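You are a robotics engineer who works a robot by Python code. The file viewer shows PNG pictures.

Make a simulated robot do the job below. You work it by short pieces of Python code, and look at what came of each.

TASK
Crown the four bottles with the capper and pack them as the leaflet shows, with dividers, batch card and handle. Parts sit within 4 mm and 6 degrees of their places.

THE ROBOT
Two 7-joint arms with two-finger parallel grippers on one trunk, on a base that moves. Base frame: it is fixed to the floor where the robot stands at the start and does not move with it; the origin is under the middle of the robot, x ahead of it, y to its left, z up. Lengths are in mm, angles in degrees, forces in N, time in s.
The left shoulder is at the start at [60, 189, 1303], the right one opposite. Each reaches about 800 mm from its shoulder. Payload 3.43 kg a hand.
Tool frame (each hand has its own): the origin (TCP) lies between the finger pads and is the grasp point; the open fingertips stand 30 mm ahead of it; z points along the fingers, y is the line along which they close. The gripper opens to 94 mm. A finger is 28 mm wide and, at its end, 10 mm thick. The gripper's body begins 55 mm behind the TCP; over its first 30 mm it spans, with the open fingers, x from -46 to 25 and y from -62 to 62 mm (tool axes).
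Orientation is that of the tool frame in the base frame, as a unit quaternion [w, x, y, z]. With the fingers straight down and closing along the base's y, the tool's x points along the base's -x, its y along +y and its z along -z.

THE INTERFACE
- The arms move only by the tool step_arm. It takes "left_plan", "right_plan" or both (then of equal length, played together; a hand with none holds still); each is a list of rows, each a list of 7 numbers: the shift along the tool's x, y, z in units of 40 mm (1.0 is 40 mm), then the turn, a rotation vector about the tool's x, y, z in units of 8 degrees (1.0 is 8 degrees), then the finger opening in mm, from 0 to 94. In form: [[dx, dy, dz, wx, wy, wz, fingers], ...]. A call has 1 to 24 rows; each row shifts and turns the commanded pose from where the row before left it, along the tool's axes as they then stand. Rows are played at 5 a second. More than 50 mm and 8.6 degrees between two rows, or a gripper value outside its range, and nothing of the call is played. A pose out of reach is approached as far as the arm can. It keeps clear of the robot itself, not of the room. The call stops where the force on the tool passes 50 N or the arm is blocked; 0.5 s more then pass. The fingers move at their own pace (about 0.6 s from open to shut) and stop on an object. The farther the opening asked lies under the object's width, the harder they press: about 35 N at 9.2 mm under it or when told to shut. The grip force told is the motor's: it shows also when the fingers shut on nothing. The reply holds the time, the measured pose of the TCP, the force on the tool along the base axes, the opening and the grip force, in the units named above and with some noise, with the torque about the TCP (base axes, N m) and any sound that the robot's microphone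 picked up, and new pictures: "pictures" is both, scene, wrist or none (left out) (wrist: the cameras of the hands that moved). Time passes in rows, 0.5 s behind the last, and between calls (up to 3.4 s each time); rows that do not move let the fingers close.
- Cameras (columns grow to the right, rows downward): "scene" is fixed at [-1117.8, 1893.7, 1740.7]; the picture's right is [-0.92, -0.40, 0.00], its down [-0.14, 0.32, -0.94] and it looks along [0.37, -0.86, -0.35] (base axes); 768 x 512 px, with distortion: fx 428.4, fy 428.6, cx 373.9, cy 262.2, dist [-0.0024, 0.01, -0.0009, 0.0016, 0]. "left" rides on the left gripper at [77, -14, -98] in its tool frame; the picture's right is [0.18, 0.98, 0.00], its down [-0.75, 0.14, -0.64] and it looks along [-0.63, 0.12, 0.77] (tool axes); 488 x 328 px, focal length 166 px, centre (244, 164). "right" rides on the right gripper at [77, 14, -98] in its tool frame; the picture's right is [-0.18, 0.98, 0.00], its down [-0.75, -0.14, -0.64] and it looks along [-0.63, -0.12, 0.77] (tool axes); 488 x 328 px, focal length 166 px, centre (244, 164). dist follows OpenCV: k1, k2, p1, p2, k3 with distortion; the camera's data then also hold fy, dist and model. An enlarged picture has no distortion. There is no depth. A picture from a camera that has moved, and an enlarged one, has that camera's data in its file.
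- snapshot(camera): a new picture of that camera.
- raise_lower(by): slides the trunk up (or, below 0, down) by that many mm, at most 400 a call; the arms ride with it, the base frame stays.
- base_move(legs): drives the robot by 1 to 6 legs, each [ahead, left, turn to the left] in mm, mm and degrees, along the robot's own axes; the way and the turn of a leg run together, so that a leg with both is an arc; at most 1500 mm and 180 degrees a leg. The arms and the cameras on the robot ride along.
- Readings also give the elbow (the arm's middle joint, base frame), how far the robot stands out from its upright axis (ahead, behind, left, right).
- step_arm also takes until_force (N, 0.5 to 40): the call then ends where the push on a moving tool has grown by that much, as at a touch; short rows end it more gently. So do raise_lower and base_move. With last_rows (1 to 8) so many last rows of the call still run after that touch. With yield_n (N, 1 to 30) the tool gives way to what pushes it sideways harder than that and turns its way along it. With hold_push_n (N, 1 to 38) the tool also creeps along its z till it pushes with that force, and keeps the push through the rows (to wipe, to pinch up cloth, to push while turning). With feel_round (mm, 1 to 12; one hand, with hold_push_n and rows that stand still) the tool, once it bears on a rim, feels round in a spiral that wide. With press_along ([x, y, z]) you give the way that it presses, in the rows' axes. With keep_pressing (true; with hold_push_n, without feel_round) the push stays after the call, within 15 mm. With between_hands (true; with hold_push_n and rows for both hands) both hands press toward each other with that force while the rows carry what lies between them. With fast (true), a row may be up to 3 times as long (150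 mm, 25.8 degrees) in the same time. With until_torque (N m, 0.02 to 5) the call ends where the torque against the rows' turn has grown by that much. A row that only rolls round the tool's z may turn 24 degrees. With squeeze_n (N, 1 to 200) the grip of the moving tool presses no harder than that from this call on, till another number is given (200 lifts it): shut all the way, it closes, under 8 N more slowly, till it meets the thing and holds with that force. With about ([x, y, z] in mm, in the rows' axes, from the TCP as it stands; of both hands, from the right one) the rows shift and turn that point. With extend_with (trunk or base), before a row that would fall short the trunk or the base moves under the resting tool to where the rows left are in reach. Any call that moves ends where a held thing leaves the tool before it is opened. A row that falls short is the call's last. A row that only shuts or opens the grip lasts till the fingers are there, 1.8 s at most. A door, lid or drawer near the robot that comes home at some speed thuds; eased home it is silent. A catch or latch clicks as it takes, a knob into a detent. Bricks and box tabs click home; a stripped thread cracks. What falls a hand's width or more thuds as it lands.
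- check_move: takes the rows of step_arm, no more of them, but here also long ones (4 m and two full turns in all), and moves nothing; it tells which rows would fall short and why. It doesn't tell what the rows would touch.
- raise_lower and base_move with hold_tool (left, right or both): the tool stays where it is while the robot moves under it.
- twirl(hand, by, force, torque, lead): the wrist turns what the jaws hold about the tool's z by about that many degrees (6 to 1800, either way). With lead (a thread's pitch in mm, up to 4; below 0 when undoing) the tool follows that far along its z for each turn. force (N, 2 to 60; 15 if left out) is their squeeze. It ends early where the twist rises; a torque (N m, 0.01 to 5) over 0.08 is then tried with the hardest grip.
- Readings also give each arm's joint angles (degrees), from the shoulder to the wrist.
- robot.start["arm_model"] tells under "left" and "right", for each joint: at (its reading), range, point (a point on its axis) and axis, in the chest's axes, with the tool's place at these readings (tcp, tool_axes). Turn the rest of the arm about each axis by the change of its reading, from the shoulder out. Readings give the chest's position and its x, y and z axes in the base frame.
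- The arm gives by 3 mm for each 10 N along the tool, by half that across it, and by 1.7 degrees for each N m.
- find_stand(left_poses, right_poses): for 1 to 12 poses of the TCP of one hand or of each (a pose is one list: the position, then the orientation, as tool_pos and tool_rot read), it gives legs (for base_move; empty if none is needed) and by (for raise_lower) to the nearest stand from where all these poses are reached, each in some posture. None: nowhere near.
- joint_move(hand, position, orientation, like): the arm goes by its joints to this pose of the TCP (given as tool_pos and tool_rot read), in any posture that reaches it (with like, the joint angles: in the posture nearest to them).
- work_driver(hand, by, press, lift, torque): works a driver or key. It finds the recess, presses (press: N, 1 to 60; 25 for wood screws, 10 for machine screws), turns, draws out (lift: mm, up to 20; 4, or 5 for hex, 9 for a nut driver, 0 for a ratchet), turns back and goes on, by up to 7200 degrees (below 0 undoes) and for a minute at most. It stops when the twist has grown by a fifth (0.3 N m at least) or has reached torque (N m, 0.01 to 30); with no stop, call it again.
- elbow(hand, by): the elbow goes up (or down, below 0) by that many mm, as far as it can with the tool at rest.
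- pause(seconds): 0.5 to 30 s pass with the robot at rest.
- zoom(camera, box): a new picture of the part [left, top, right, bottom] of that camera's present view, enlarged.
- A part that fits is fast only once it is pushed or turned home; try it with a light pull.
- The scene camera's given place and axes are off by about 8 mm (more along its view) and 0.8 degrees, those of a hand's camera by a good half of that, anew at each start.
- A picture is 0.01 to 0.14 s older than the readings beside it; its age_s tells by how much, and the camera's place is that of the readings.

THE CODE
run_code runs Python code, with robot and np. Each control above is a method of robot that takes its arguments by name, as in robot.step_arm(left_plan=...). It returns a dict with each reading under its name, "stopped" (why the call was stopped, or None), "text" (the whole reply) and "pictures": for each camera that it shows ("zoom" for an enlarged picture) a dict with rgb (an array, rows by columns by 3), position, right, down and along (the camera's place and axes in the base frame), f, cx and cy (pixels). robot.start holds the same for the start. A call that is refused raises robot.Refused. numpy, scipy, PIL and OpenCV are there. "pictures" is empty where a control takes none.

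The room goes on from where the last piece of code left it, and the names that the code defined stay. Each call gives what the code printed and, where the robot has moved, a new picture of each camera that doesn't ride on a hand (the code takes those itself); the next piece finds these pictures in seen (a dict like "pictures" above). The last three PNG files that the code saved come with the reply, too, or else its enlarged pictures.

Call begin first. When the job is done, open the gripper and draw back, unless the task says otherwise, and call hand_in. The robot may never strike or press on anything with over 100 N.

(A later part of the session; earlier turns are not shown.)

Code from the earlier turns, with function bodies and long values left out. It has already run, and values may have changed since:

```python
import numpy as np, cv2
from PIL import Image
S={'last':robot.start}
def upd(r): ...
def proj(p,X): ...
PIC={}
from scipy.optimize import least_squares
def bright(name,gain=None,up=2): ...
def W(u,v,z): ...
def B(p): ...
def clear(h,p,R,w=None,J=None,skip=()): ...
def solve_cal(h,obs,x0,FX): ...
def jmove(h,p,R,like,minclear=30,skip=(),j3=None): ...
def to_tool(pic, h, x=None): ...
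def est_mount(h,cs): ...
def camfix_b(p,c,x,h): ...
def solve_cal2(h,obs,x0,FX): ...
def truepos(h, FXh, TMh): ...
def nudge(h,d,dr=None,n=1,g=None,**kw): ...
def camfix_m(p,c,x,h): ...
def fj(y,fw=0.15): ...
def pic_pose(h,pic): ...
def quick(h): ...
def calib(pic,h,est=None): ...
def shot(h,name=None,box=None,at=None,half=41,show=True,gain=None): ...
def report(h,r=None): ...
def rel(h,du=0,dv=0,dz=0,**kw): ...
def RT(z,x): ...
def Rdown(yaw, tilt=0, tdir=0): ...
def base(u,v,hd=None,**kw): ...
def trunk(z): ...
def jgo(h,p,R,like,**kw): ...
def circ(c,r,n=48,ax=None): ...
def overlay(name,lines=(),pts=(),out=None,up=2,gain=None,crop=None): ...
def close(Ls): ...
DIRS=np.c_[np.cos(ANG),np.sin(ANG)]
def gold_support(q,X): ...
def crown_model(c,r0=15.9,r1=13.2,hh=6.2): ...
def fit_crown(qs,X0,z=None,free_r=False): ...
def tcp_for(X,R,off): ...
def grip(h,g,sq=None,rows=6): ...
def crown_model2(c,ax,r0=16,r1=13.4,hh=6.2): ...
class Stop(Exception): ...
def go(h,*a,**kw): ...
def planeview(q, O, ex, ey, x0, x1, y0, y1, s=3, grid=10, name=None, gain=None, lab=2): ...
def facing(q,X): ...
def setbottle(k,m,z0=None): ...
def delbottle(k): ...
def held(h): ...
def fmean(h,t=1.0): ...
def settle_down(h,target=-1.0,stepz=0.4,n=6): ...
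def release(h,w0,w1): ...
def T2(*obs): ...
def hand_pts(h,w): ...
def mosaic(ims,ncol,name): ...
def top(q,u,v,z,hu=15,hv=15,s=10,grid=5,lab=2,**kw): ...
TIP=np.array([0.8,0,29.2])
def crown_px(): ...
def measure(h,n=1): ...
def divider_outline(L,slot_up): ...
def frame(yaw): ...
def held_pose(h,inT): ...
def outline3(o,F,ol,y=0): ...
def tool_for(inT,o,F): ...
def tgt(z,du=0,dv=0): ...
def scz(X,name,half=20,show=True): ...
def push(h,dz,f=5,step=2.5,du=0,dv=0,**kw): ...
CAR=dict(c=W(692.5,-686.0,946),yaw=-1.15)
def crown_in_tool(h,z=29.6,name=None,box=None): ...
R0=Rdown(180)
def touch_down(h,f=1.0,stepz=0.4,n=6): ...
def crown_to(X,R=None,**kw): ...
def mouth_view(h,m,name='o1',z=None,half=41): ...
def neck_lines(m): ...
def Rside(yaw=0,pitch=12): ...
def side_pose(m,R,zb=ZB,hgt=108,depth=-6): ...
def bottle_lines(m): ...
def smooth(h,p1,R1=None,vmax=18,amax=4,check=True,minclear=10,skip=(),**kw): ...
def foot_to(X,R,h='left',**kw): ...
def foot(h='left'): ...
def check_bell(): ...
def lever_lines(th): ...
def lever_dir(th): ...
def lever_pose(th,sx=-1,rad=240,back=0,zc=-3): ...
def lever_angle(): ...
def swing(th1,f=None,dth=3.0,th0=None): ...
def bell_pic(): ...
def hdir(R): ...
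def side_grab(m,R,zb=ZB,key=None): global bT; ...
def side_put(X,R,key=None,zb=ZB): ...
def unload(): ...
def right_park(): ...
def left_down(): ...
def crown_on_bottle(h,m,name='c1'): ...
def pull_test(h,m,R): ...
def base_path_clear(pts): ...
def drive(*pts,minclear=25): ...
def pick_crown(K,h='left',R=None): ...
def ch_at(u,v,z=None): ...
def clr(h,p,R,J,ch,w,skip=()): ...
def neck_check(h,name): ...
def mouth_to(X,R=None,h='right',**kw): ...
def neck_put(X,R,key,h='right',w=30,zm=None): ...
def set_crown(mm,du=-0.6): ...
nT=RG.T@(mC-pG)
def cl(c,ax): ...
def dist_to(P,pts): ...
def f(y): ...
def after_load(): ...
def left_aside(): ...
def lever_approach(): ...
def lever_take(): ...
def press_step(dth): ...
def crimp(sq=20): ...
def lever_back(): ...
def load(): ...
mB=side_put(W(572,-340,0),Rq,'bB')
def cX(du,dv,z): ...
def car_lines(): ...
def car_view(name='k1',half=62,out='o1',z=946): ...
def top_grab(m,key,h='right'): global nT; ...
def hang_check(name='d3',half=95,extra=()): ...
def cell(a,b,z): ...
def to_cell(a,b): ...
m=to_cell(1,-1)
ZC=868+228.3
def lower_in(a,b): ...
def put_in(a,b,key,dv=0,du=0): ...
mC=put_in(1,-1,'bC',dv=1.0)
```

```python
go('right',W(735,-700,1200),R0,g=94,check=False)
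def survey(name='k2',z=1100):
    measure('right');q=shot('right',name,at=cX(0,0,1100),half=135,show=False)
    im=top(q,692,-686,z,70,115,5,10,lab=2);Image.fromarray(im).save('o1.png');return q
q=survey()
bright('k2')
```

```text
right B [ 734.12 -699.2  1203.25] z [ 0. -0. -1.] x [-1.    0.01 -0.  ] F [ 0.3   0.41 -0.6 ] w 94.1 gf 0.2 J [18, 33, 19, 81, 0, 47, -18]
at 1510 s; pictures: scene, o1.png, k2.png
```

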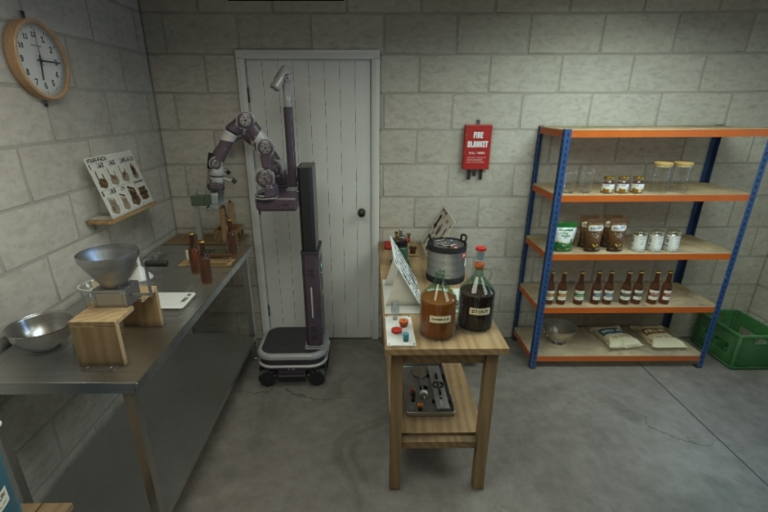

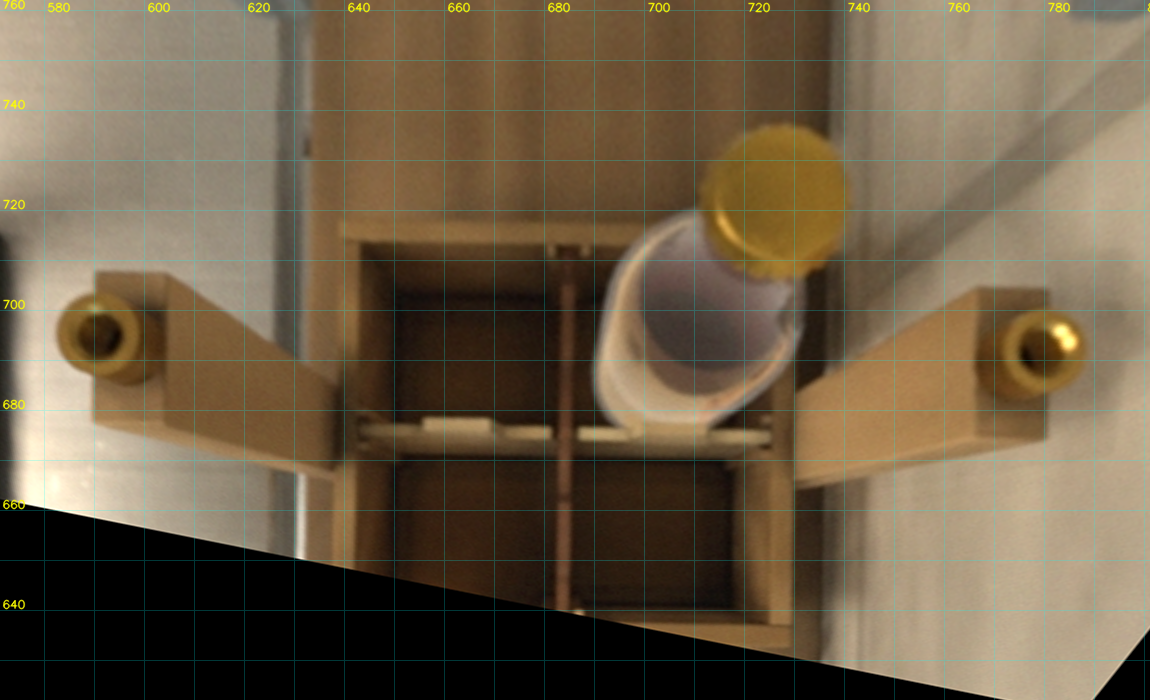

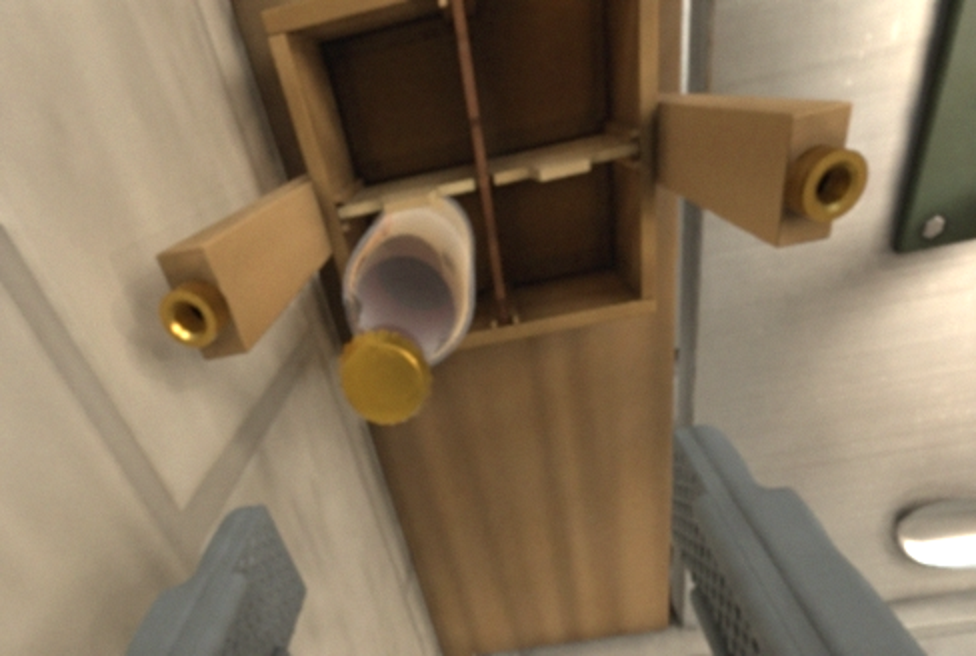

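```python
ZS=1109.
def crown_fit(m,h='right',half=30,z=None):
    q=shot(h,'cf',at=m,half=half,show=False);z=m[2]-4.5 if z is None else z
    return q
def socket_views(cells=(),out='o1'):
    ims=[];F=frame(CAR['yaw'])
    for s in (1,-1):
        X=cX(0,s*89.5,ZS);q=shot('right','sk%d'%s,at=X,half=24,show=False);b=B(X).round()
        ims.append(top(q,b[0],b[1],ZS,14,14,14,2,lab=2))
    for a,bb in cells:
        X=cell(a,bb,ZC-4.5);q=shot('right','cr%d%d'%(a,bb),at=X,half=28,show=False);b=B(X).round()
        ims.append(top(q,b[0],b[1],ZC-4.5,24.5,24.5,8,2,lab=4))
    mosaic(ims,3,out)
socket_views([(1,-1)]);print(B(cX(0,89.5,ZS)).round(),B(cX(0,-89.5,ZS)).round(),B(cell(1,-1,0)).round())
```

```text
[ 694. -597. 1109.] [ 691. -775. 1109.] [ 727. -725.    0.]
at 1510 s; pictures: o1.png
```

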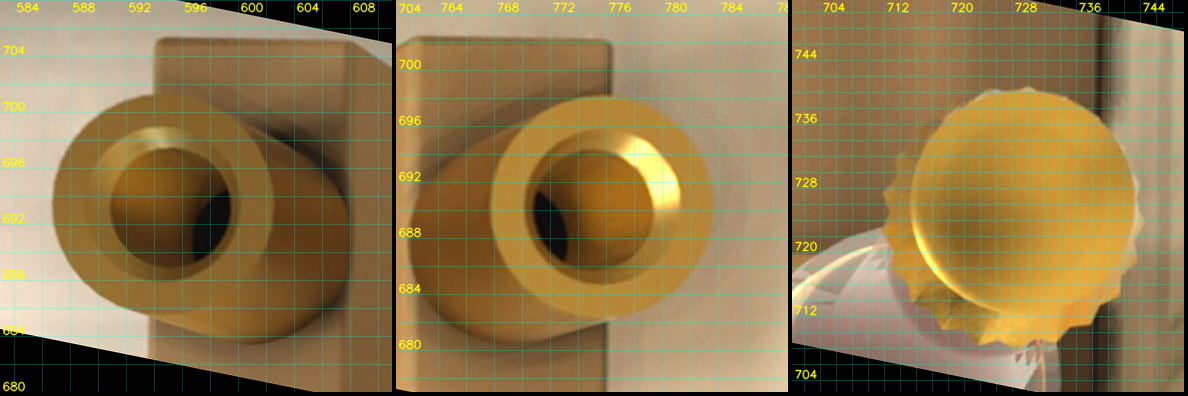

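```python
def circ_fit(q,c0,z,r0,rng=2.2,n=72,sector=None,sign=None):
    # strongest radial edge near radius r0 on plane z, robust circle fit
    a=cv2.GaussianBlur(q['rgb'].astype(np.float32),(0,0),1.0);c=np.array(c0[:2],float)
    for it in range(3):
        P=[];rs=np.linspace(r0-rng,r0+rng,45)
        for t in np.linspace(0,2*np.pi,n,endpoint=False):
            d=np.array([np.cos(t),np.sin(t)]);X=np.c_[c+rs[:,None]*d,np.full(len(rs),z)];px=(proj(q,X)-0.5).astype(np.float32)
            if px.min()<1 or px[:,0].max()>486 or px[:,1].max()>326: continue
            v=cv2.remap(a,px[None,:,0],px[None,:,1],cv2.INTER_LINEAR)[0];g=np.linalg.norm(v[2:]-v[:-2],axis=1);k=g.argmax()
            if g[k]>5:P.append(c+rs[k+1]*d)
        P=np.array(P);s_=least_squares(lambda y:np.linalg.norm(P-y[:2],axis=1)-y[2],[*c,r0],loss='cauchy',f_scale=0.1);c=s_.x[:2];r0=s_.x[2];rng=max(0.6,rng*0.5)
    return np.r_[c,z],r0,np.median(abs(s_.fun))
for s in (1,-1):
    c,r,e=circ_fit(PIC['sk%d'%s],W(693.4 if s>0 else 690.2,-594.6 if s>0 else -775.7,0),ZS,7.9,1.2);print(B(c),r,e)
def adjust(key,m,du,dv):
    go('right',tcp_for(m+[0,0,28],R0,TIP),R0,g=50,check=False,step=20)
    m=crown_on_bottle('right',m,'c1');top_grab(m,key)
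    rel('right',du=du,dv=dv,dz=-1.5,n=4);p,R=measure('right');print('now',B(p+R@nT),'from',B(m));upd(robot.pause(seconds=1))
    push('right',-7,3,1.0);settle_down('right',-1.5,0.5)
    p,R=measure('right');m=p+R@nT;print('mouth',B(m));m[2]=ZC
    release('right',33,46);rel('right',dz=48,n=5,check=False)
    m=crown_on_bottle('right',m,'c1');setbottle(key,m);return m
mC=adjust('bC',mC,1.8,3.9)
go('right',W(735,-700,1200),R0,g=94,check=False);measure('right')
socket_views([(1,-1)])
```

```text
[ 693.38 -594.67 1109.  ] 7.911066465717477 0.01706952775108217
[ 690.08 -775.87 1109.  ] 8.110296439779265 0.02948632071446511
right B [ 728.17 -730.47 1149.56] z [-0.  0. -1.] x [-1.  0.  0.] F [-0.24  0.44 -1.1 ] w 50.5 gf 0.1 J [22, 39, 21, 79, 0, 41, -22]
crown at [ 724.59 -728.28 1091.8 ] med res 0.13
right B [ 725.39 -728.28 1137.3 ] z [ 0.  0. -1.] x [-1.  0.  0.] F [ 0.34 -0.7   0.1 ] w 50.5 gf 0.1 J [22, 40, 22, 79, 0, 39, -22]
right B [ 725.23 -727.41 1102.57] z [-0.  0. -1.] x [-1.  0.  0.] F [-0.5   0.12 -0.3 ] w 50.5 gf 0.2 J [22, 44, 23, 78, 0, 36, -22]
right B [ 725.39 -728.28 1102.3 ] z [ 0.  0. -1.] x [-1.  0.  0.] F [ 0.01 -0.22 -0.8 ] w 50.5 gf 0.1 J [22, 43, 24, 78, 0, 35, -22]
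right w 38.0 gf 0.0 F [-0.03  0.05  0.04] None
right w 33.5 gf 9.6 F [-0.22  0.63 -0.03] None
right w 33.1 gf 33.8 F [-0.01  0.71  0.05] None
nT [1.95 0.   6.46]
right B [ 726.51 -730.39 1107.77] z [ 0. -0. -1.] x [-1.  0. -0.] F [ 0.03  0.54 -6.1 ] w 33.1 gf 33.5 J [22, 43, 23, 78, 0, 36, -22]
PULL [ 0.07 -0.06 -5.1 ] 33.1
right B [ 728.31 -726.49 1106.27] z [ 0. -0. -1.] x [-1.  0. -0.] F [-0.62 -0.16 -5.4 ] w 33.1 gf 33.7 J [21, 43, 23, 78, 0, 36, -21]
now [ 725.52 -724.65 1098.8 ] from [ 724.59 -728.28 1096.3 ]
moved [-0.86 -1.12 -2.98] now [ 726.59 -725.75 1102.29] F [0.1  0.89 0.37] T [ 0.09 -0.06 -0.01] | stopped in row 7 (right hand): the force on the tool changed []
bears [0.58 0.92 0.46]
mouth [ 724.57 -725.64 1095.8 ]
released w 46.0 [-0.68  0.2   1.  ] None []
right B [ 727.08 -724.07 1148.94] z [ 0. -0. -1.] x [-1.  0. -0.] F [-0.17 -0.36 -0.1 ] w 46.0 gf 0.0 J [21, 38, 22, 80, 0, 40, -22]
crown at [ 725.98 -723.99 1091.8 ] med res 0.11
right B [ 736.33 -701.44 1199.98] z [ 0. -0. -1.] x [-1. -0. -0.] F [-0.37 -0.82 -0.5 ] w 93.8 gf 0.1 J [18, 33, 19, 80, 0, 47, -18]
at 1536 s; pictures: scene, c1.png, o1.png
```

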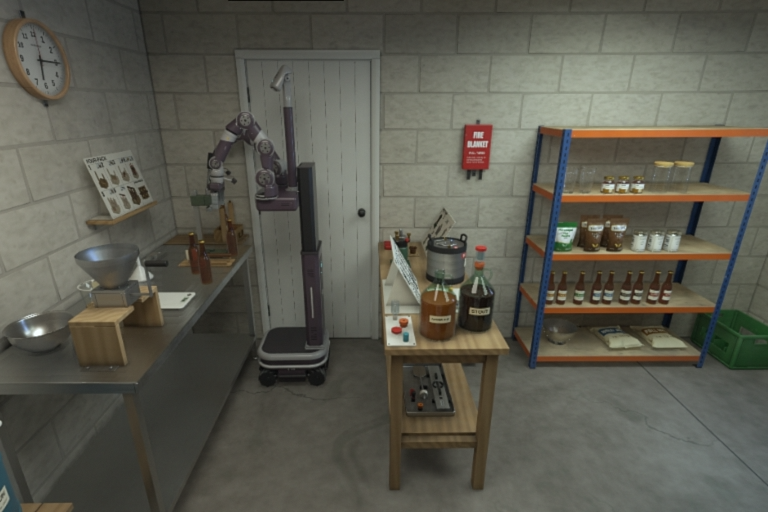

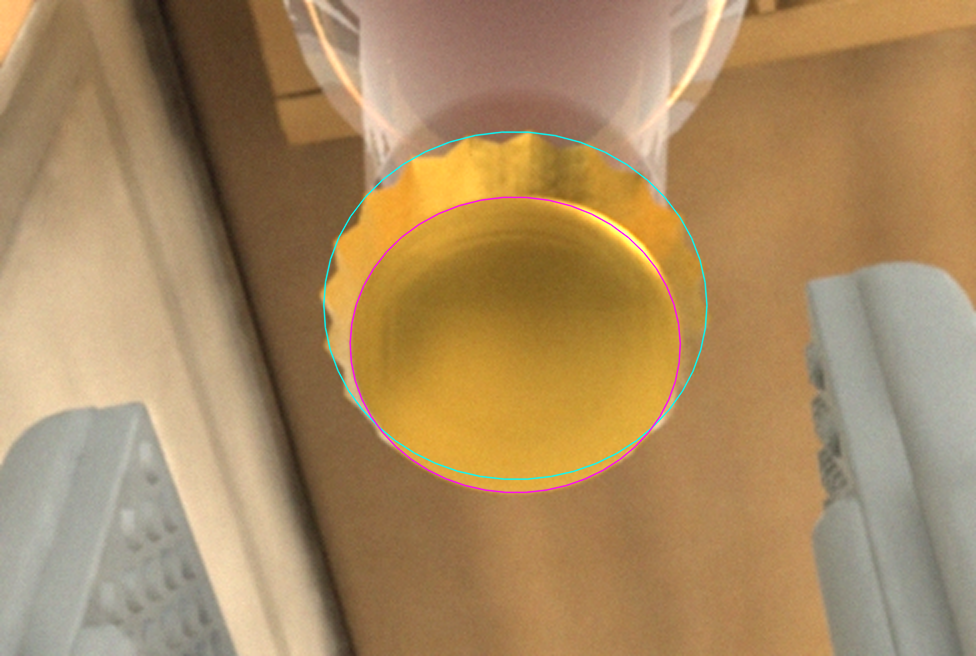

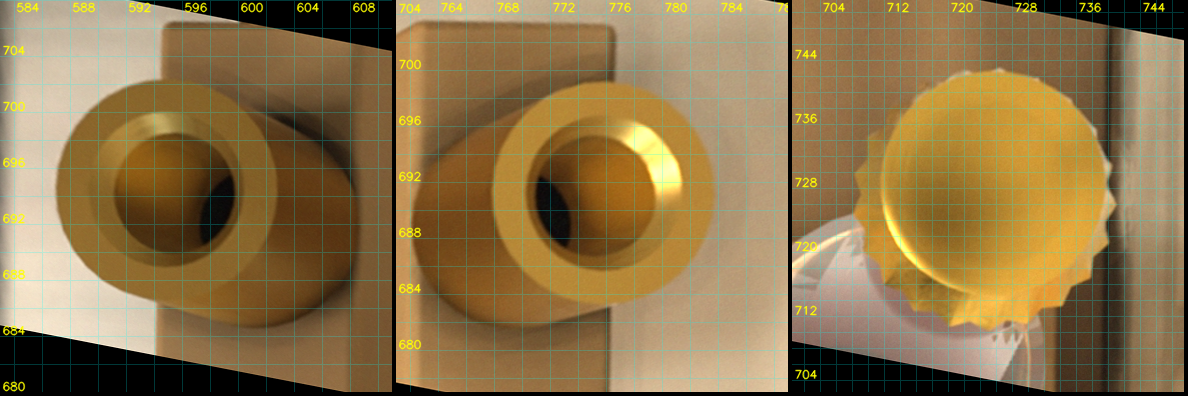

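```python
go('right',W(600,-620,1200),R0,g=54)
go('right',W(530,-500,1190),R0)
go('right',W(530,-350,1160),R0)
go('right',tcp_for(mB+[0,0,28],R0,TIP),R0,g=54)
c=crown_on_bottle('right',mB,'c1');print(B(c)-B(mB))
assert np.linalg.norm(c-mB)<5
mB=c;top_grab(mB,'bB');hang_check()
```

```text
right B [ 597.64 -617.88 1200.82] z [ 0. -0. -1.] x [-1. -0. -0.] F [ 0.63 -0.07 -0.5 ] w 53.8 gf 0.0 J [11, 6, 31, 114, 0, 28, -11]
right B [ 530.45 -501.51 1189.8 ] z [ 0. -0. -1.] x [-1. -0. -0.] F [ 0.53 -1.01 -0.1 ] w 53.8 gf 0.1 J [-14, -3, 36, 127, 0, 20, 14]
right B [ 527.62 -350.99 1157.48] z [ 0. -0. -1.] x [-1. -0. -0.] F [ 0.01 -0.22  0.1 ] w 53.8 gf 0.0 J [-43, 12, 35, 111, 0, 22, 43]
right B [ 574.32 -340.14 1145.81] z [-0.01 -0.   -1.  ] x [-1.   -0.    0.01] F [-0.37 -1.04 -0.5 ] w 53.8 gf 0.1 J [-39, 20, 33, 102, 0, 26, 38]
crown at [ 570.86 -340.51 1083.8 ] med res 0.16
[-3.22 -0.72  0.  ]
right B [ 571.66 -340.51 1129.3 ] z [ 0.  0. -1.] x [-1.  0.  0.] F [-0.44 -0.24 -0.6 ] w 50.1 gf 0.0 J [-39, 22, 34, 101, 0, 23, 39]
right B [ 572.19 -339.7  1094.72] z [-0. -0. -1.] x [-1. -0.  0.] F [-0.16  0.62 -0.2 ] w 50.1 gf 0.2 J [-39, 27, 36, 99, 0, 19, 39]
right B [ 571.66 -340.51 1094.3 ] z [ 0.  0. -1.] x [-1.  0.  0.] F [-0.32  0.26 -1.2 ] w 50.1 gf 0.0 J [-39, 26, 36, 99, -1, 18, 40]
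right w 38.2 gf 0.1 F [ 0.28 -0.06  0.18] None
right w 32.3 gf 10.5 F [-0.08  0.47 -0.08] None
right w 31.3 gf 34.7 F [-0.42  0.46 -0.11] None
nT [0.81 0.   7.06]
right B [ 571.67 -340.86 1100.36] z [ 0.  0. -1.] x [-1.  0. -0.] F [ 0.63 -0.07 -4.3 ] w 30.8 gf 32.2 J [-39, 26, 36, 100, 0, 19, 39]
PULL [ 0.    0.01 -5.18] 30.7
at 1556 s; pictures: scene, c1.png, d3.png
```

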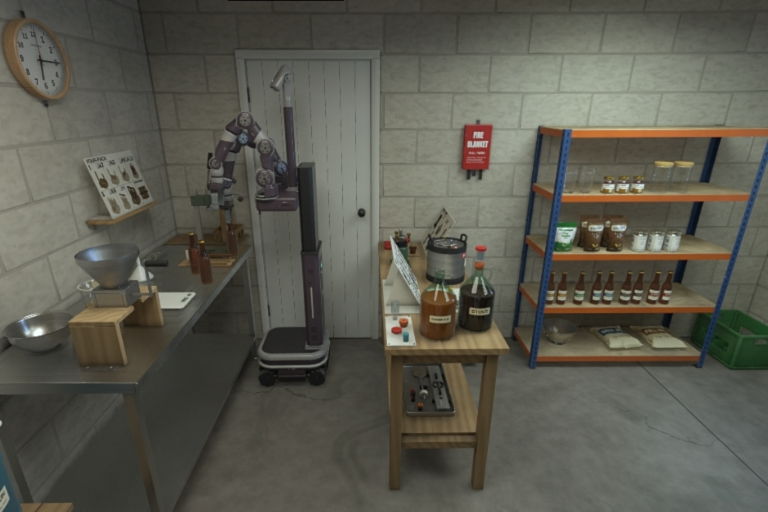

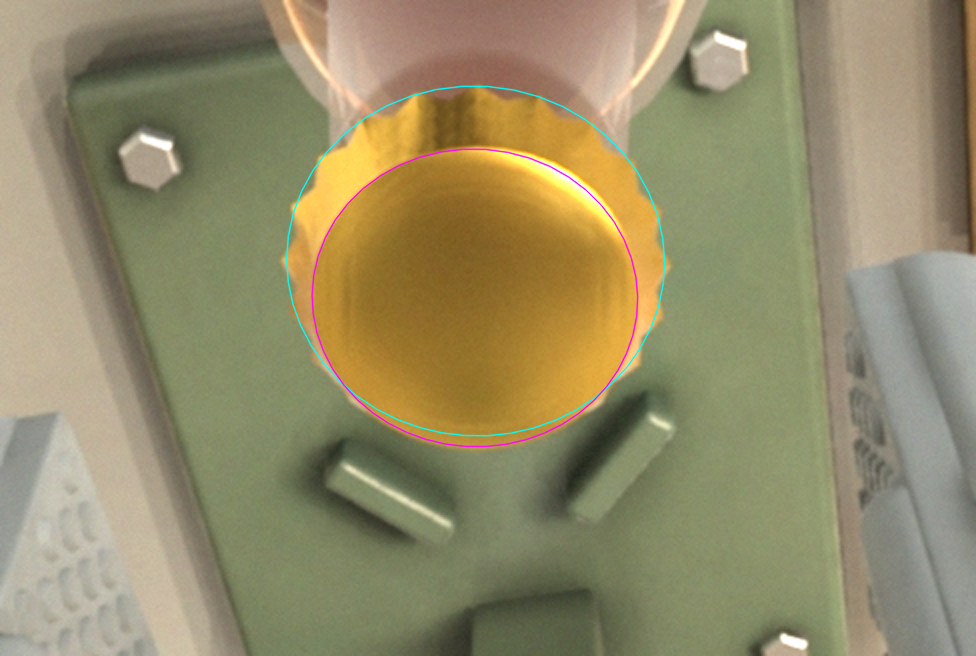

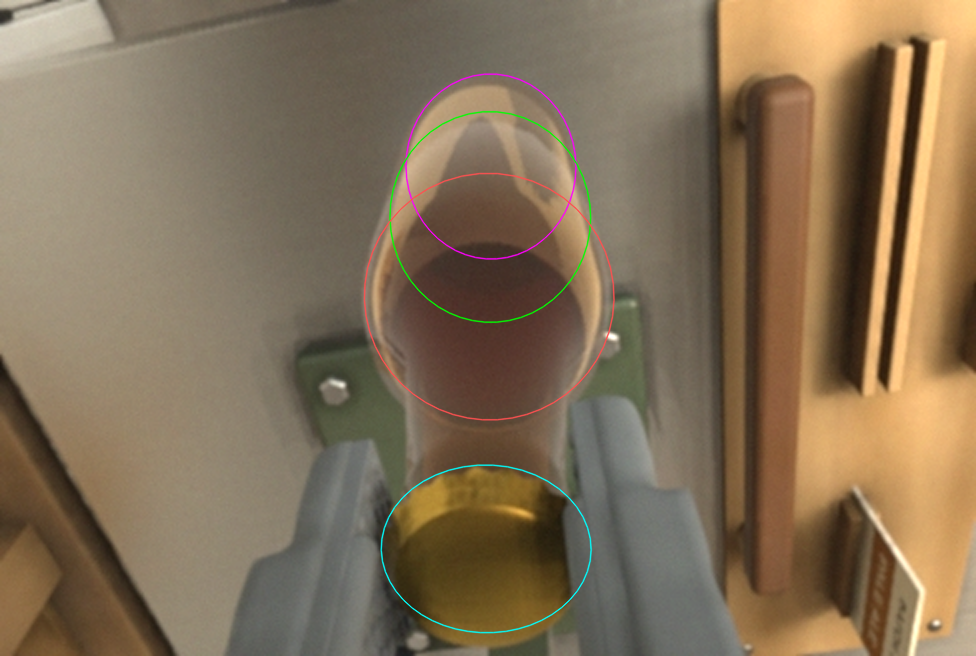

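```python
q1=shot('right','h1',box=[204,130,284,210],show=False)
for i in range(3):
    r=upd(robot.pause(seconds=2));print(r['right_gripper_width'],r['right_grasp_force'],B(r['right_mean force']))
q2=shot('right','h2',box=[204,130,284,210],show=False)
mosaic([q1['rgb'],q2['rgb']],2,'o1')
print(cv2.phaseCorrelate(cv2.cvtColor(q1['rgb'],cv2.COLOR_RGB2GRAY).astype(np.float32)[130:300,180:330],cv2.cvtColor(q2['rgb'],cv2.COLOR_RGB2GRAY).astype(np.float32)[130:300,180:330]))
```

```text
30.8 32.5 [ 0.01  0.12 -5.29]
30.7 32.3 [ 0.09  0.03 -5.19]
30.7 32.1 [-0.05 -0.01 -5.15]
((-0.07739568284648612, -0.3136655702390385), 0.7928466404102467)
at 1562 s; pictures: scene, o1.png
```

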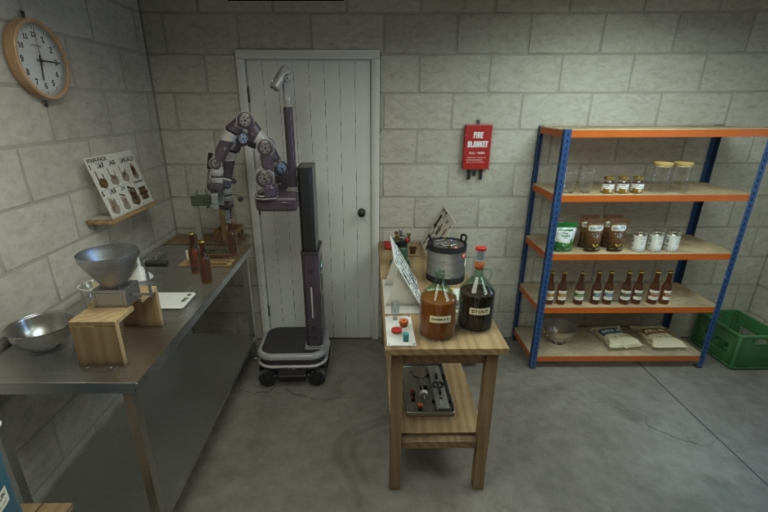

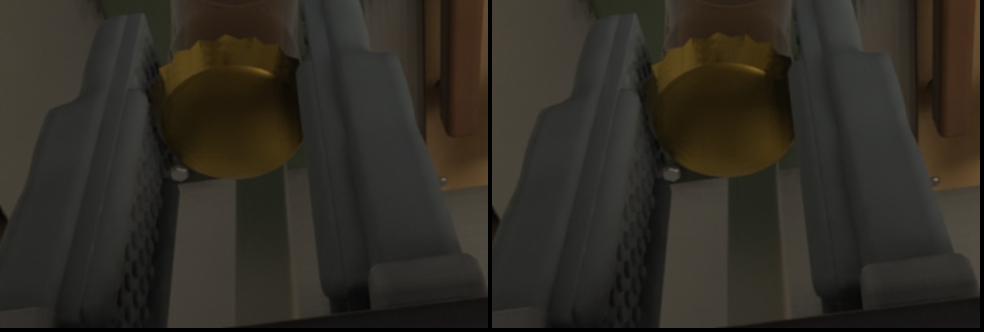

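```python
CAR['c']=W(692.3,-685.4,946);CAR['yaw']=-1.05
def cell(a,b,z): return cX(a*34.8,b*38.3,z)
def to_cell(a,b):
    mouth_to(cX(-110,b*38.3,1208),R0)
    mouth_to(cell(a,b,1205),R0,vmax=12)
    go('right',tcp_for(cell(a,b,1198),R0,nT),R0,fine=1,step=5)
    upd(robot.pause(seconds=1.5))
    return hang_check(half=75,extra=car_lines())
mouth_to(W(550,-350,1125),R0)
mouth_to(W(545,-480,1150),R0)
mouth_to(W(560,-520,1206),R0)
m=to_cell(1,1);print(B(m),B(cell(1,1,1198)))
```

```text
right B [ 550.77 -350.64 1133.82] z [ 0. -0. -1.] x [-1.  0. -0.] F [ 0.92 -0.64 -5.5 ] w 30.7 gf 32.1 J [-40, 18, 36, 106, 0, 20, 40]
right B [ 543.2  -480.72 1154.74] z [ 0.  0. -1.] x [-1. -0. -0.] F [ 0.34  0.5  -5.5 ] w 30.7 gf 32.0 J [-18, 5, 39, 121, 1, 15, 17]
right B [ 561.49 -517.93 1213.86] z [-0. -0. -1.] x [-1.  0.  0.] F [-0.54  0.03 -5.3 ] w 30.7 gf 32.3 J [-9, -2, 31, 122, 0, 28, 9]
right B [ 584.1  -645.21 1214.38] z [ 0. -0. -1.] x [-1.  0. -0.] F [-0.66 -0.47 -4.6 ] w 30.7 gf 31.7 J [17, 4, 30, 116, 0, 31, -17]
right B [ 727.98 -647.69 1213.13] z [ 0.01 -0.   -1.  ] x [-1.   -0.   -0.01] F [ 0.31 -0.03 -4.5 ] w 30.7 gf 32.3 J [12, 28, 21, 86, 0, 45, -12]
right B [ 728.61 -647.74 1205.06] z [ 0.  0. -1.] x [-1.  0.  0.] F [ 0.2   0.68 -5.7 ] w 30.7 gf 32.3 J [12, 28, 21, 86, 0, 44, -12]
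[ 727.7  -647.4  1198.26] [ 727.8  -647.74 1198.  ]
at 1580 s; pictures: scene, d3.png
```

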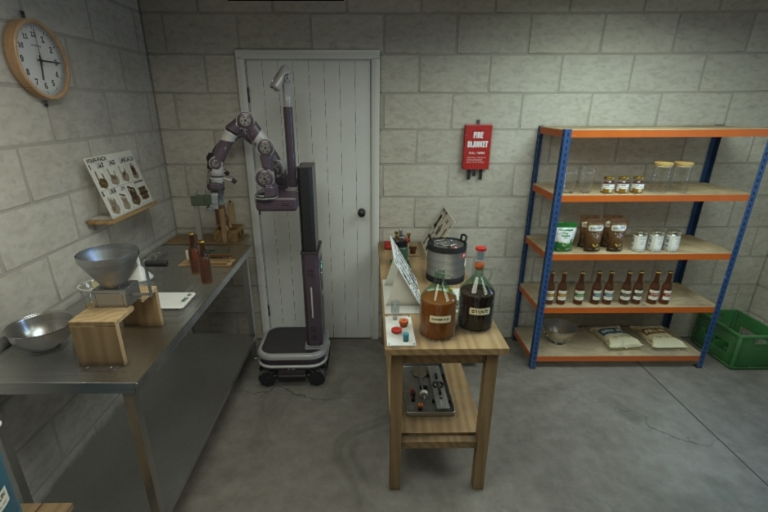

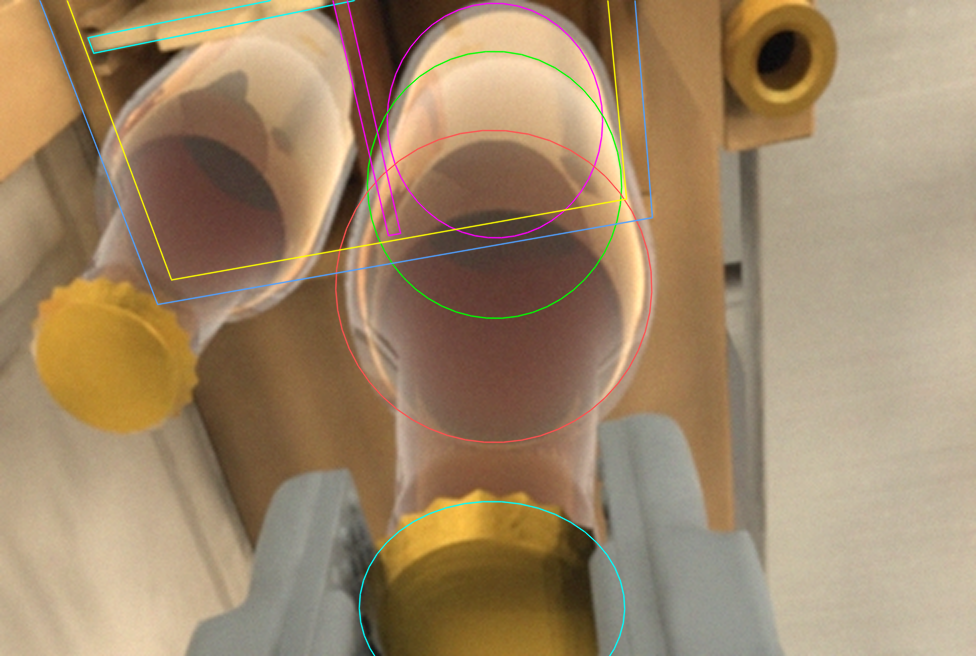

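```python
def lower_in(a,b,du=0,dv=0,dz=0):
    o=W(du,dv,dz)
    go('right',tcp_for(cell(a,b,1198)+o,R0,nT),R0,n=2)
    for z,st in ((1160,5),(1112,8)):
        r=go('right',tcp_for(cell(a,b,z)+o,R0,nT),R0,step=st,until_force=2.5,check=False)
        if r['stopped']: print(fmean('right'));raise Stop('touch at entry')
    go('right',tcp_for(cell(a,b,ZC+6)+o,R0,nT),R0,step=5,fine=1,check=False)
    print(fmean('right'));hang_check(half=75,extra=car_lines())
lower_in(1,1,1.6,-1.8,2)
```

```text
right B [ 730.21 -649.54 1207.06] z [ 0.  0. -1.] x [-1.  0.  0.] F [ 0.83 -0.6  -5.5 ] w 30.7 gf 32.1 J [12, 29, 21, 85, 0, 45, -12]
right B [ 729.42 -647.21 1169.76] z [ 0.  0. -1.] x [-1.  0. -0.] F [-0.54  0.03 -5.6 ] w 30.7 gf 32.1 J [12, 32, 23, 85, 0, 40, -12]
right B [ 731.11 -649.44 1120.64] z [-0. -0. -1.] x [-1. -0.  0.] F [-0.36 -0.06 -4.  ] w 30.7 gf 32.4 J [12, 38, 25, 82, 0, 35, -12]
right B [ 730.21 -649.54 1111.36] z [ 0.  0. -1.] x [-1.  0.  0.] F [ 0.14 -0.17 -5.9 ] w 30.7 gf 32.7 J [12, 39, 26, 82, 0, 34, -12]
[ 0.13  0.21 -5.13]
at 1589 s; pictures: scene, d3.png
```

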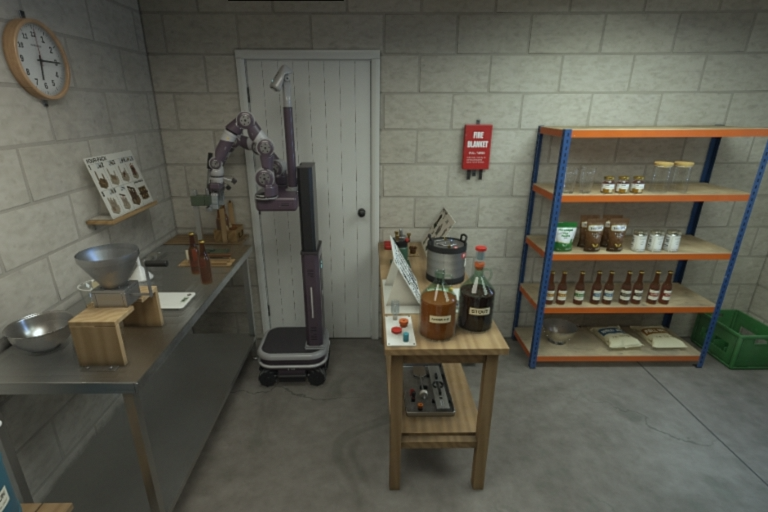

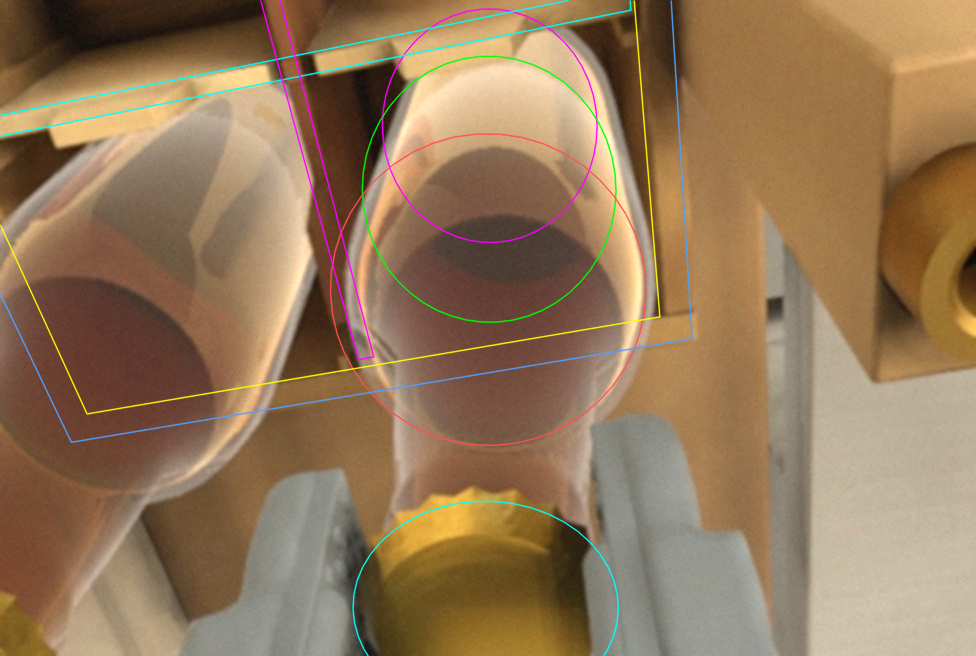

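```python
mB=put_in(1,1,'bB',dv=-1.8)
def crown_fit2(q,m):
    a=cv2.GaussianBlur(q['rgb'].astype(np.float32),(0,0),0.8)
    g=(a[...,1]-a[...,2])/(a[...,0]+12);c=proj(q,m);rpx=16*q['f']/np.linalg.norm(m-q['position'])
    yy,xx=np.mgrid[:a.shape[0],:a.shape[1]];d=np.hypot(xx-c[0],yy-c[1])
    mk=((g>0.36)&(d<1.6*rpx)).astype(np.uint8);mk=cv2.morphologyEx(mk,cv2.MORPH_OPEN,np.ones((3,3)))
    n,lab,stt,cen=cv2.connectedComponentsWithStats(mk);k=1+np.argmax(stt[1:,4]);P=np.argwhere(lab==k)[:,::-1]+0.5;sup=(P@DIRS.T).max(0)+0.4
    z=m[2]
    s_=least_squares(lambda y:((proj(q,crown_model(np.array([y[0],y[1],z]),15.7))@DIRS.T).max(0)-sup)*16/rpx,m[:2],loss='soft_l1',f_scale=0.2)
    return np.r_[s_.x,z],np.median(abs(s_.fun))
def survey(cells,pos=(735,-700,1200)):
    go('right',W(*pos),R0,g=94,check=False);measure('right');socket_views(cells)
    sk=[]
    for s in (1,-1):
        c,r,e=circ_fit(PIC['sk%d'%s],cX(0,s*90.5,ZS),ZS,7.9,2.0);sk.append(c);print('socket',B(c),round(r,2),round(e,3))
    mid=(sk[0]+sk[1])/2;ev=sk[0]-sk[1];L=np.linalg.norm(ev);ev/=L;eu=np.cross(ev,[0,0,1]);print('mid',B(mid),'span',L.round(2),'yaw',np.degrees(np.arctan2(B(eu)[1],B(eu)[0])).round(2))
    out={}
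    for a,b in cells:
        c,e=crown_fit2(PIC['cr%d%d'%(a,b)],cell(a,b,ZC-4.5));d=np.array([(c-mid)@eu,(c-mid)@ev]);out[a,b]=np.array([a*34.8,b*38.3])-d;print((a,b),d.round(1),'to go',out[a,b].round(1),'res',e.round(2))
    return out,sk
sv,sk=survey([(1,-1),(1,1)])
```

```text
right B [ 729.54 -650.23 1111.81] z [-0.  0. -1.] x [-1. -0.  0.] F [-0.24  0.44 -5.6 ] w 30.7 gf 32.3 J [12, 39, 26, 82, 0, 34, -12]
moved [ 0.11 -0.58 -2.94] now [ 729.66 -650.81 1108.88] F [-0.04  0.14 -4.92] T [0.02 0.04 0.02] | stopped in row 4 (right hand): the force on the tool changed []
bears [ 0.08 -0.26  0.08]
mouth [ 728.3  -651.94 1101.9 ]
released w 46.2 [-0.41  0.08  0.8 ] None []
right B [ 728.78 -650.85 1154.09] z [-0.  0. -1.] x [-1.  0.  0.] F [-0.44  0.97  0.1 ] w 46.2 gf 0.0 J [12, 34, 24, 84, 0, 38, -12]
crown at [ 730.57 -654.29 1091.8 ] med res 0.12
in carrier frame [37.69 31.81]
right B [ 734.53 -701.85 1202.03] z [-0.  0. -1.] x [-1. -0.  0.] F [-0.06  0.58  0.  ] w 93.6 gf 0.1 J [18, 33, 19, 80, 0, 47, -18]
socket [ 694.21 -595.18 1109.  ] 7.92 0.018
socket [ 691.01 -775.96 1109.  ] 8.07 0.03
mid [ 692.61 -685.57 1109.  ] span 180.81 yaw -1.01
(1, -1) [ 34.2 -38.4] to go [0.6 0.1] res 0.29
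(1, 1) [37.1 32.1] to go [-2.3  6.2] res 0.21
at 1601 s; pictures: scene, c1.png, o1.png
```

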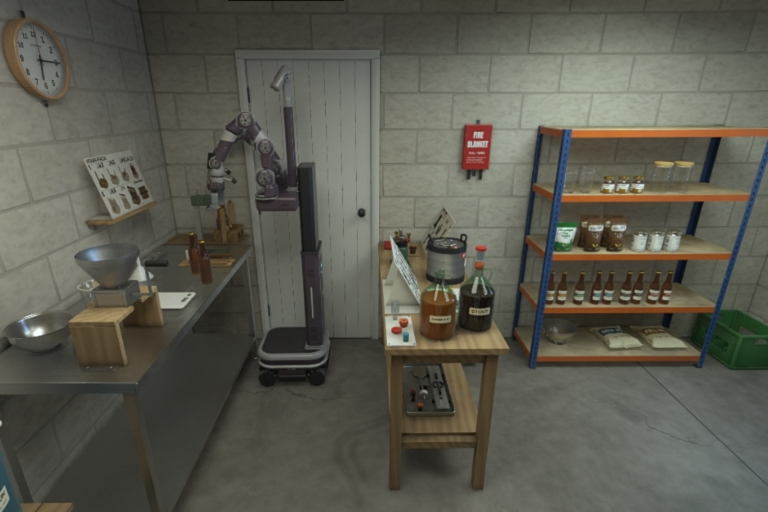

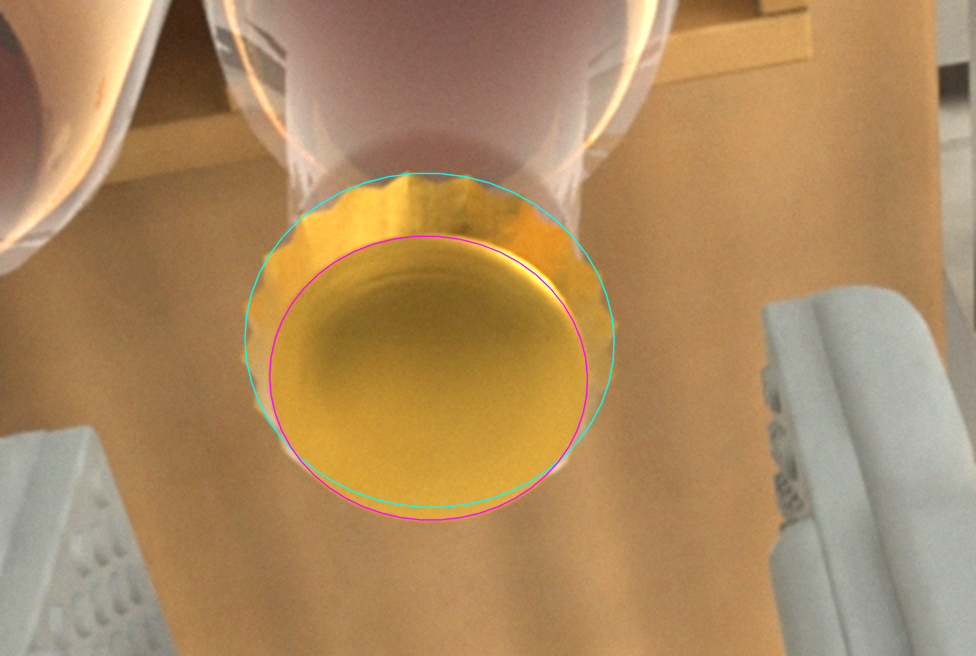

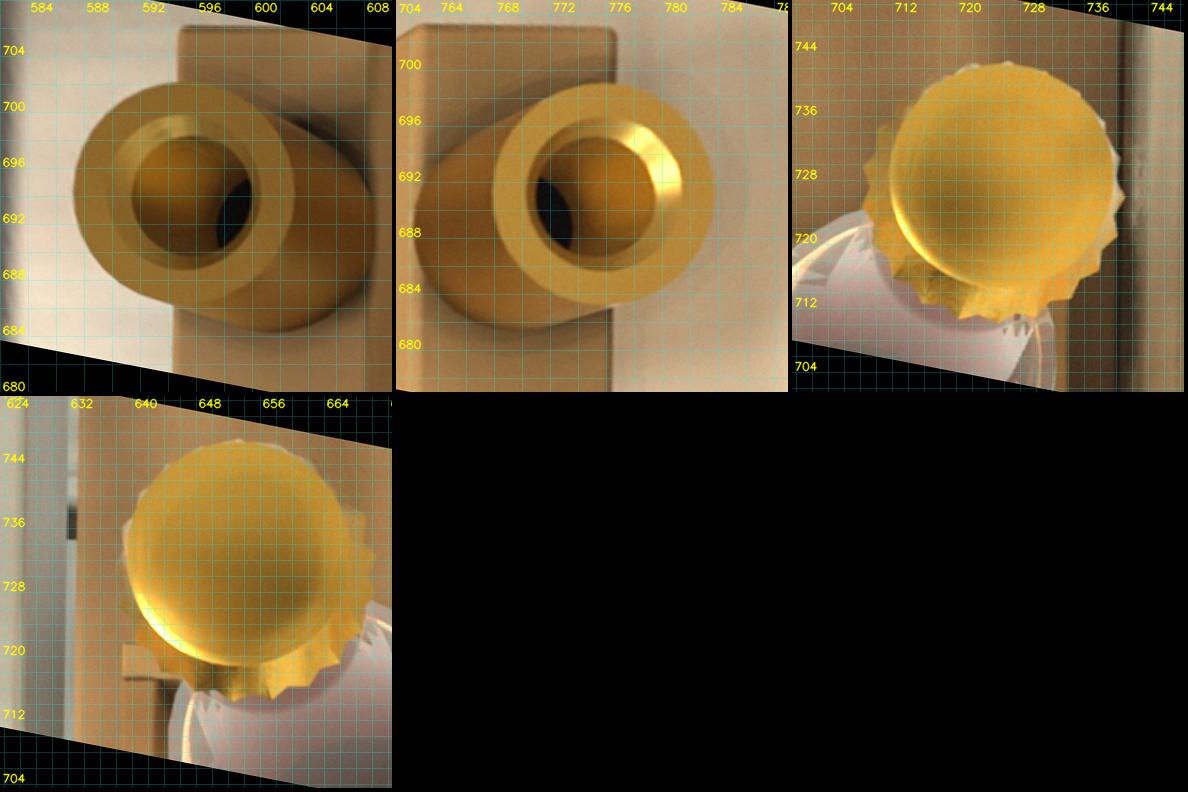

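```python
measure('right');shot('right','k3',at=cX(30,0,1000),half=62,show=False)
overlay('k3',bottle_lines(mB)[:3]+bottle_lines(mC)[:3])
scz(cX(0,0,1060),'e1',22)
```

```text
at 1602 s; pictures: scene, k3.png, e1.png
```

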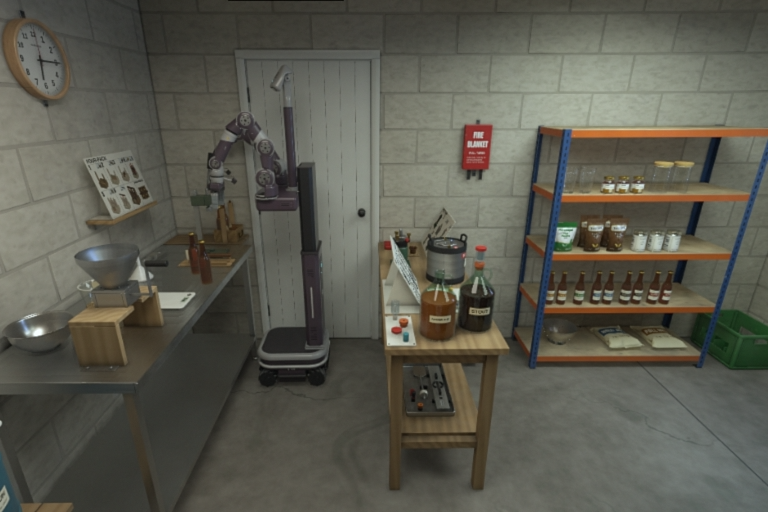

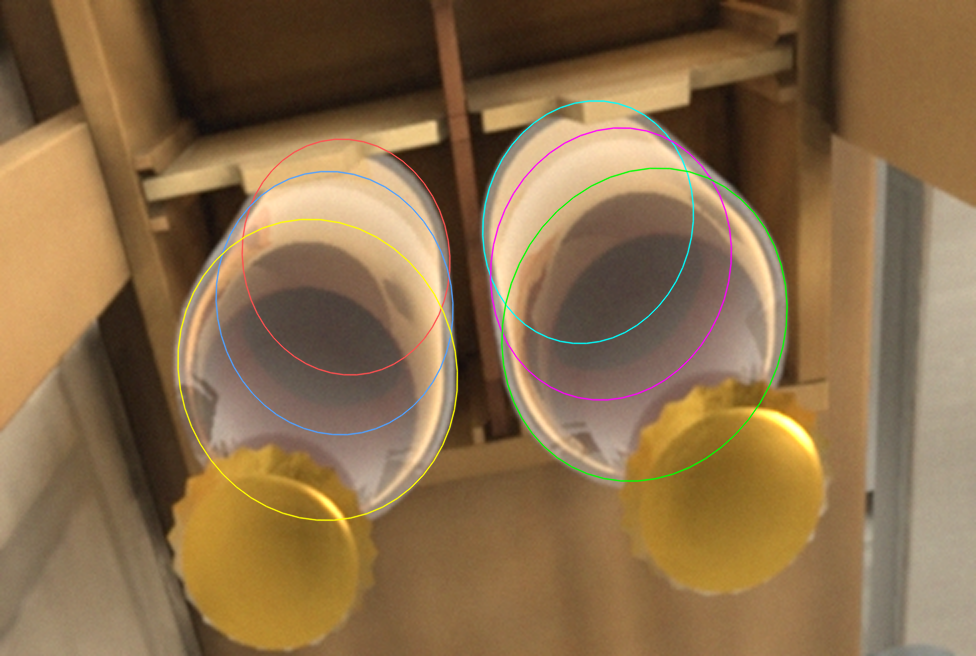

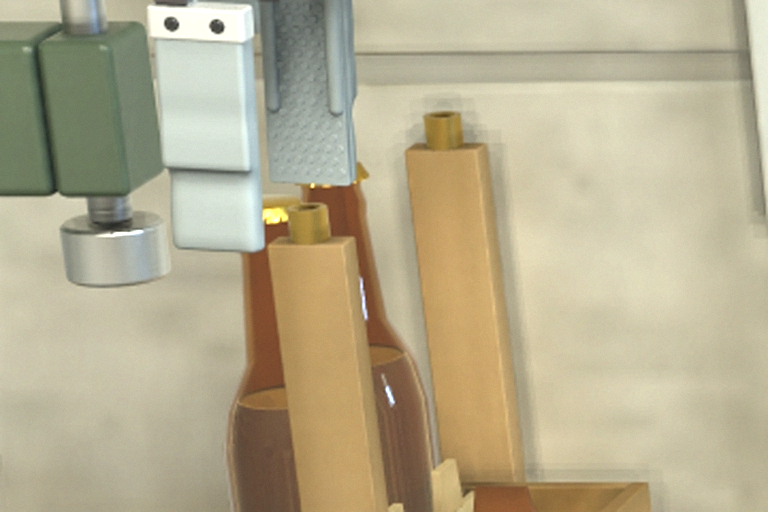

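```python
TOPG=np.array([0.8,0,-18.])
def top_grab(m,key,h='right'):
    global nT
    delbottle(key)
    go(h,tcp_for(m+[0,0,12],R0,TIP),R0,g=48,check=False)
    go(h,tcp_for(m+[0,0,12],R0,TIP),R0,fine=1,verbose=False)
    r=go(h,tcp_for(m,R0,TOPG),R0,step=10,check=False,until_force=3)
    assert not r['stopped']
    go(h,tcp_for(m,R0,TOPG),R0,fine=1)
    grip(h,38,12,4);grip(h,0,12,7);r=grip(h,0,40,4)
    pG,RG=measure(h);nT=RG.T@(m-pG);nT[1]=0;print('nT',nT)
    rel(h,dz=5,n=3);f=fmean(h,1.5);print('PULL',f,S['last'][h+'_gripper_width'])
    assert f[2]<-4
def adjust(key,m,du,dv):
    go('right',tcp_for(m+[0,0,28],R0,TIP),R0,g=48,check=False,step=20)
    m=crown_on_bottle('right',m,'c1');top_grab(m,key)
    rel('right',du=du,dv=dv,dz=-1.5,n=6);p,R=measure('right');print('now',B(p+R@nT),'from',B(m));upd(robot.pause(seconds=2))
    push('right',-7,3,1.0);settle_down('right',-1.5,0.5)
    p,R=measure('right');m=p+R@nT;print('mouth',B(m));m[2]=ZC
    release('right',33,46);rel('right',dz=72,n=7,check=False)
    m=crown_on_bottle('right',m,'c1');setbottle(key,m);return m
print(clear('right',tcp_for(mB,R0,TOPG),R0,48,None,skip=('bB','bBn')))
mB=adjust('bB',mB,-2.2,6.2)
sv,sk=survey([(1,-1),(1,1)])
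```

```text
(14.7, 'bCn', np.int64(9))
right B [ 731.71 -654.19 1153.44] z [ 0. -0. -1.] x [-1. -0. -0.] F [-0.3  -0.41  0.7 ] w 48.2 gf 0.0 J [13, 34, 24, 83, 0, 38, -13]
crown at [ 730.64 -653.9  1091.8 ] med res 0.15
right B [ 731.44 -653.9  1137.5 ] z [ 0.  0. -1.] x [-1.  0.  0.] F [0.08 0.41 0.5 ] w 48.2 gf 0.0 J [12, 36, 24, 82, -1, 37, -12]
right B [ 730.16 -650.86 1075.  ] z [ 0.  0. -1.] x [-1. -0. -0.] F [-0.36  0.17 -0.1 ] w 48.2 gf 0.0 J [12, 44, 27, 79, 0, 30, -12]
right B [ 731.44 -653.9  1078.3 ] z [ 0.  0. -1.] x [-1.  0.  0.] F [ 0.12  0.27 -0.3 ] w 48.2 gf 0.0 J [12, 43, 27, 79, -1, 30, -11]
right w 37.7 gf 0.1 F [-0.22  0.08  0.09] None
right w 31.5 gf 9.8 F [0.15 0.18 0.05] None
right w 30.8 gf 34.2 F [ 0.06  0.16 -0.29] None
nT [  0.48   0.   -17.84]
right B [ 731.15 -653.41 1083.46] z [ 0. -0. -1.] x [-1.    0.01 -0.  ] F [ 0.06 -0.36 -4.9 ] w 30.8 gf 34.1 J [12, 43, 27, 79, 0, 31, -12]
PULL [-0.2   0.11 -5.01] 30.8
right B [ 728.95 -647.21 1081.96] z [ 0. -0. -1.] x [-1.    0.01 -0.  ] F [-0.27  0.12 -3.8 ] w 30.8 gf 34.1 J [12, 42, 27, 80, 0, 30, -11]
now [ 728.47 -649.68 1100.95] from [ 730.64 -653.9  1096.3 ]
moved [-0.19  0.71 -4.22] now [ 728.81 -648.96 1078.88] F [-0.22  0.22 -5.19] T [-0.04  0.06 -0.02] | stopped in row 7 (right hand): the force on the tool changed []
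bears [-0.54 -0.63 -0.25]
mouth [ 728.45 -648.91 1096.49]
released w 46.2 [ 0.57  0.29 -0.2 ] None []
right B [ 727.59 -648.84 1149.32] z [-0.  0. -1.] x [-1.    0.01  0.  ] F [-0.7  -0.56  0.1 ] w 46.2 gf 0.0 J [12, 34, 25, 84, 0, 38, -12]
crown at [ 727.66 -648.95 1091.8 ] med res 0.17
right B [ 736.7  -699.53 1201.95] z [ 0. -0. -1.] x [-1. -0. -0.] F [-0.06  0.36  0.  ] w 93.9 gf 0.0 J [18, 33, 20, 80, 0, 47, -18]
socket [ 694.34 -595.01 1109.  ] 7.94 0.015
socket [ 691.12 -776.7  1109.  ] 8.11 0.034
mid [ 692.73 -685.86 1109.  ] span 181.71 yaw -1.01
(1, -1) [ 34.3 -38.6] to go [0.5 0.3] res 0.26
(1, 1) [34.5 37.5] to go [0.3 0.8] res 0.31
at 1635 s; pictures: scene, c1.png, o1.png
```

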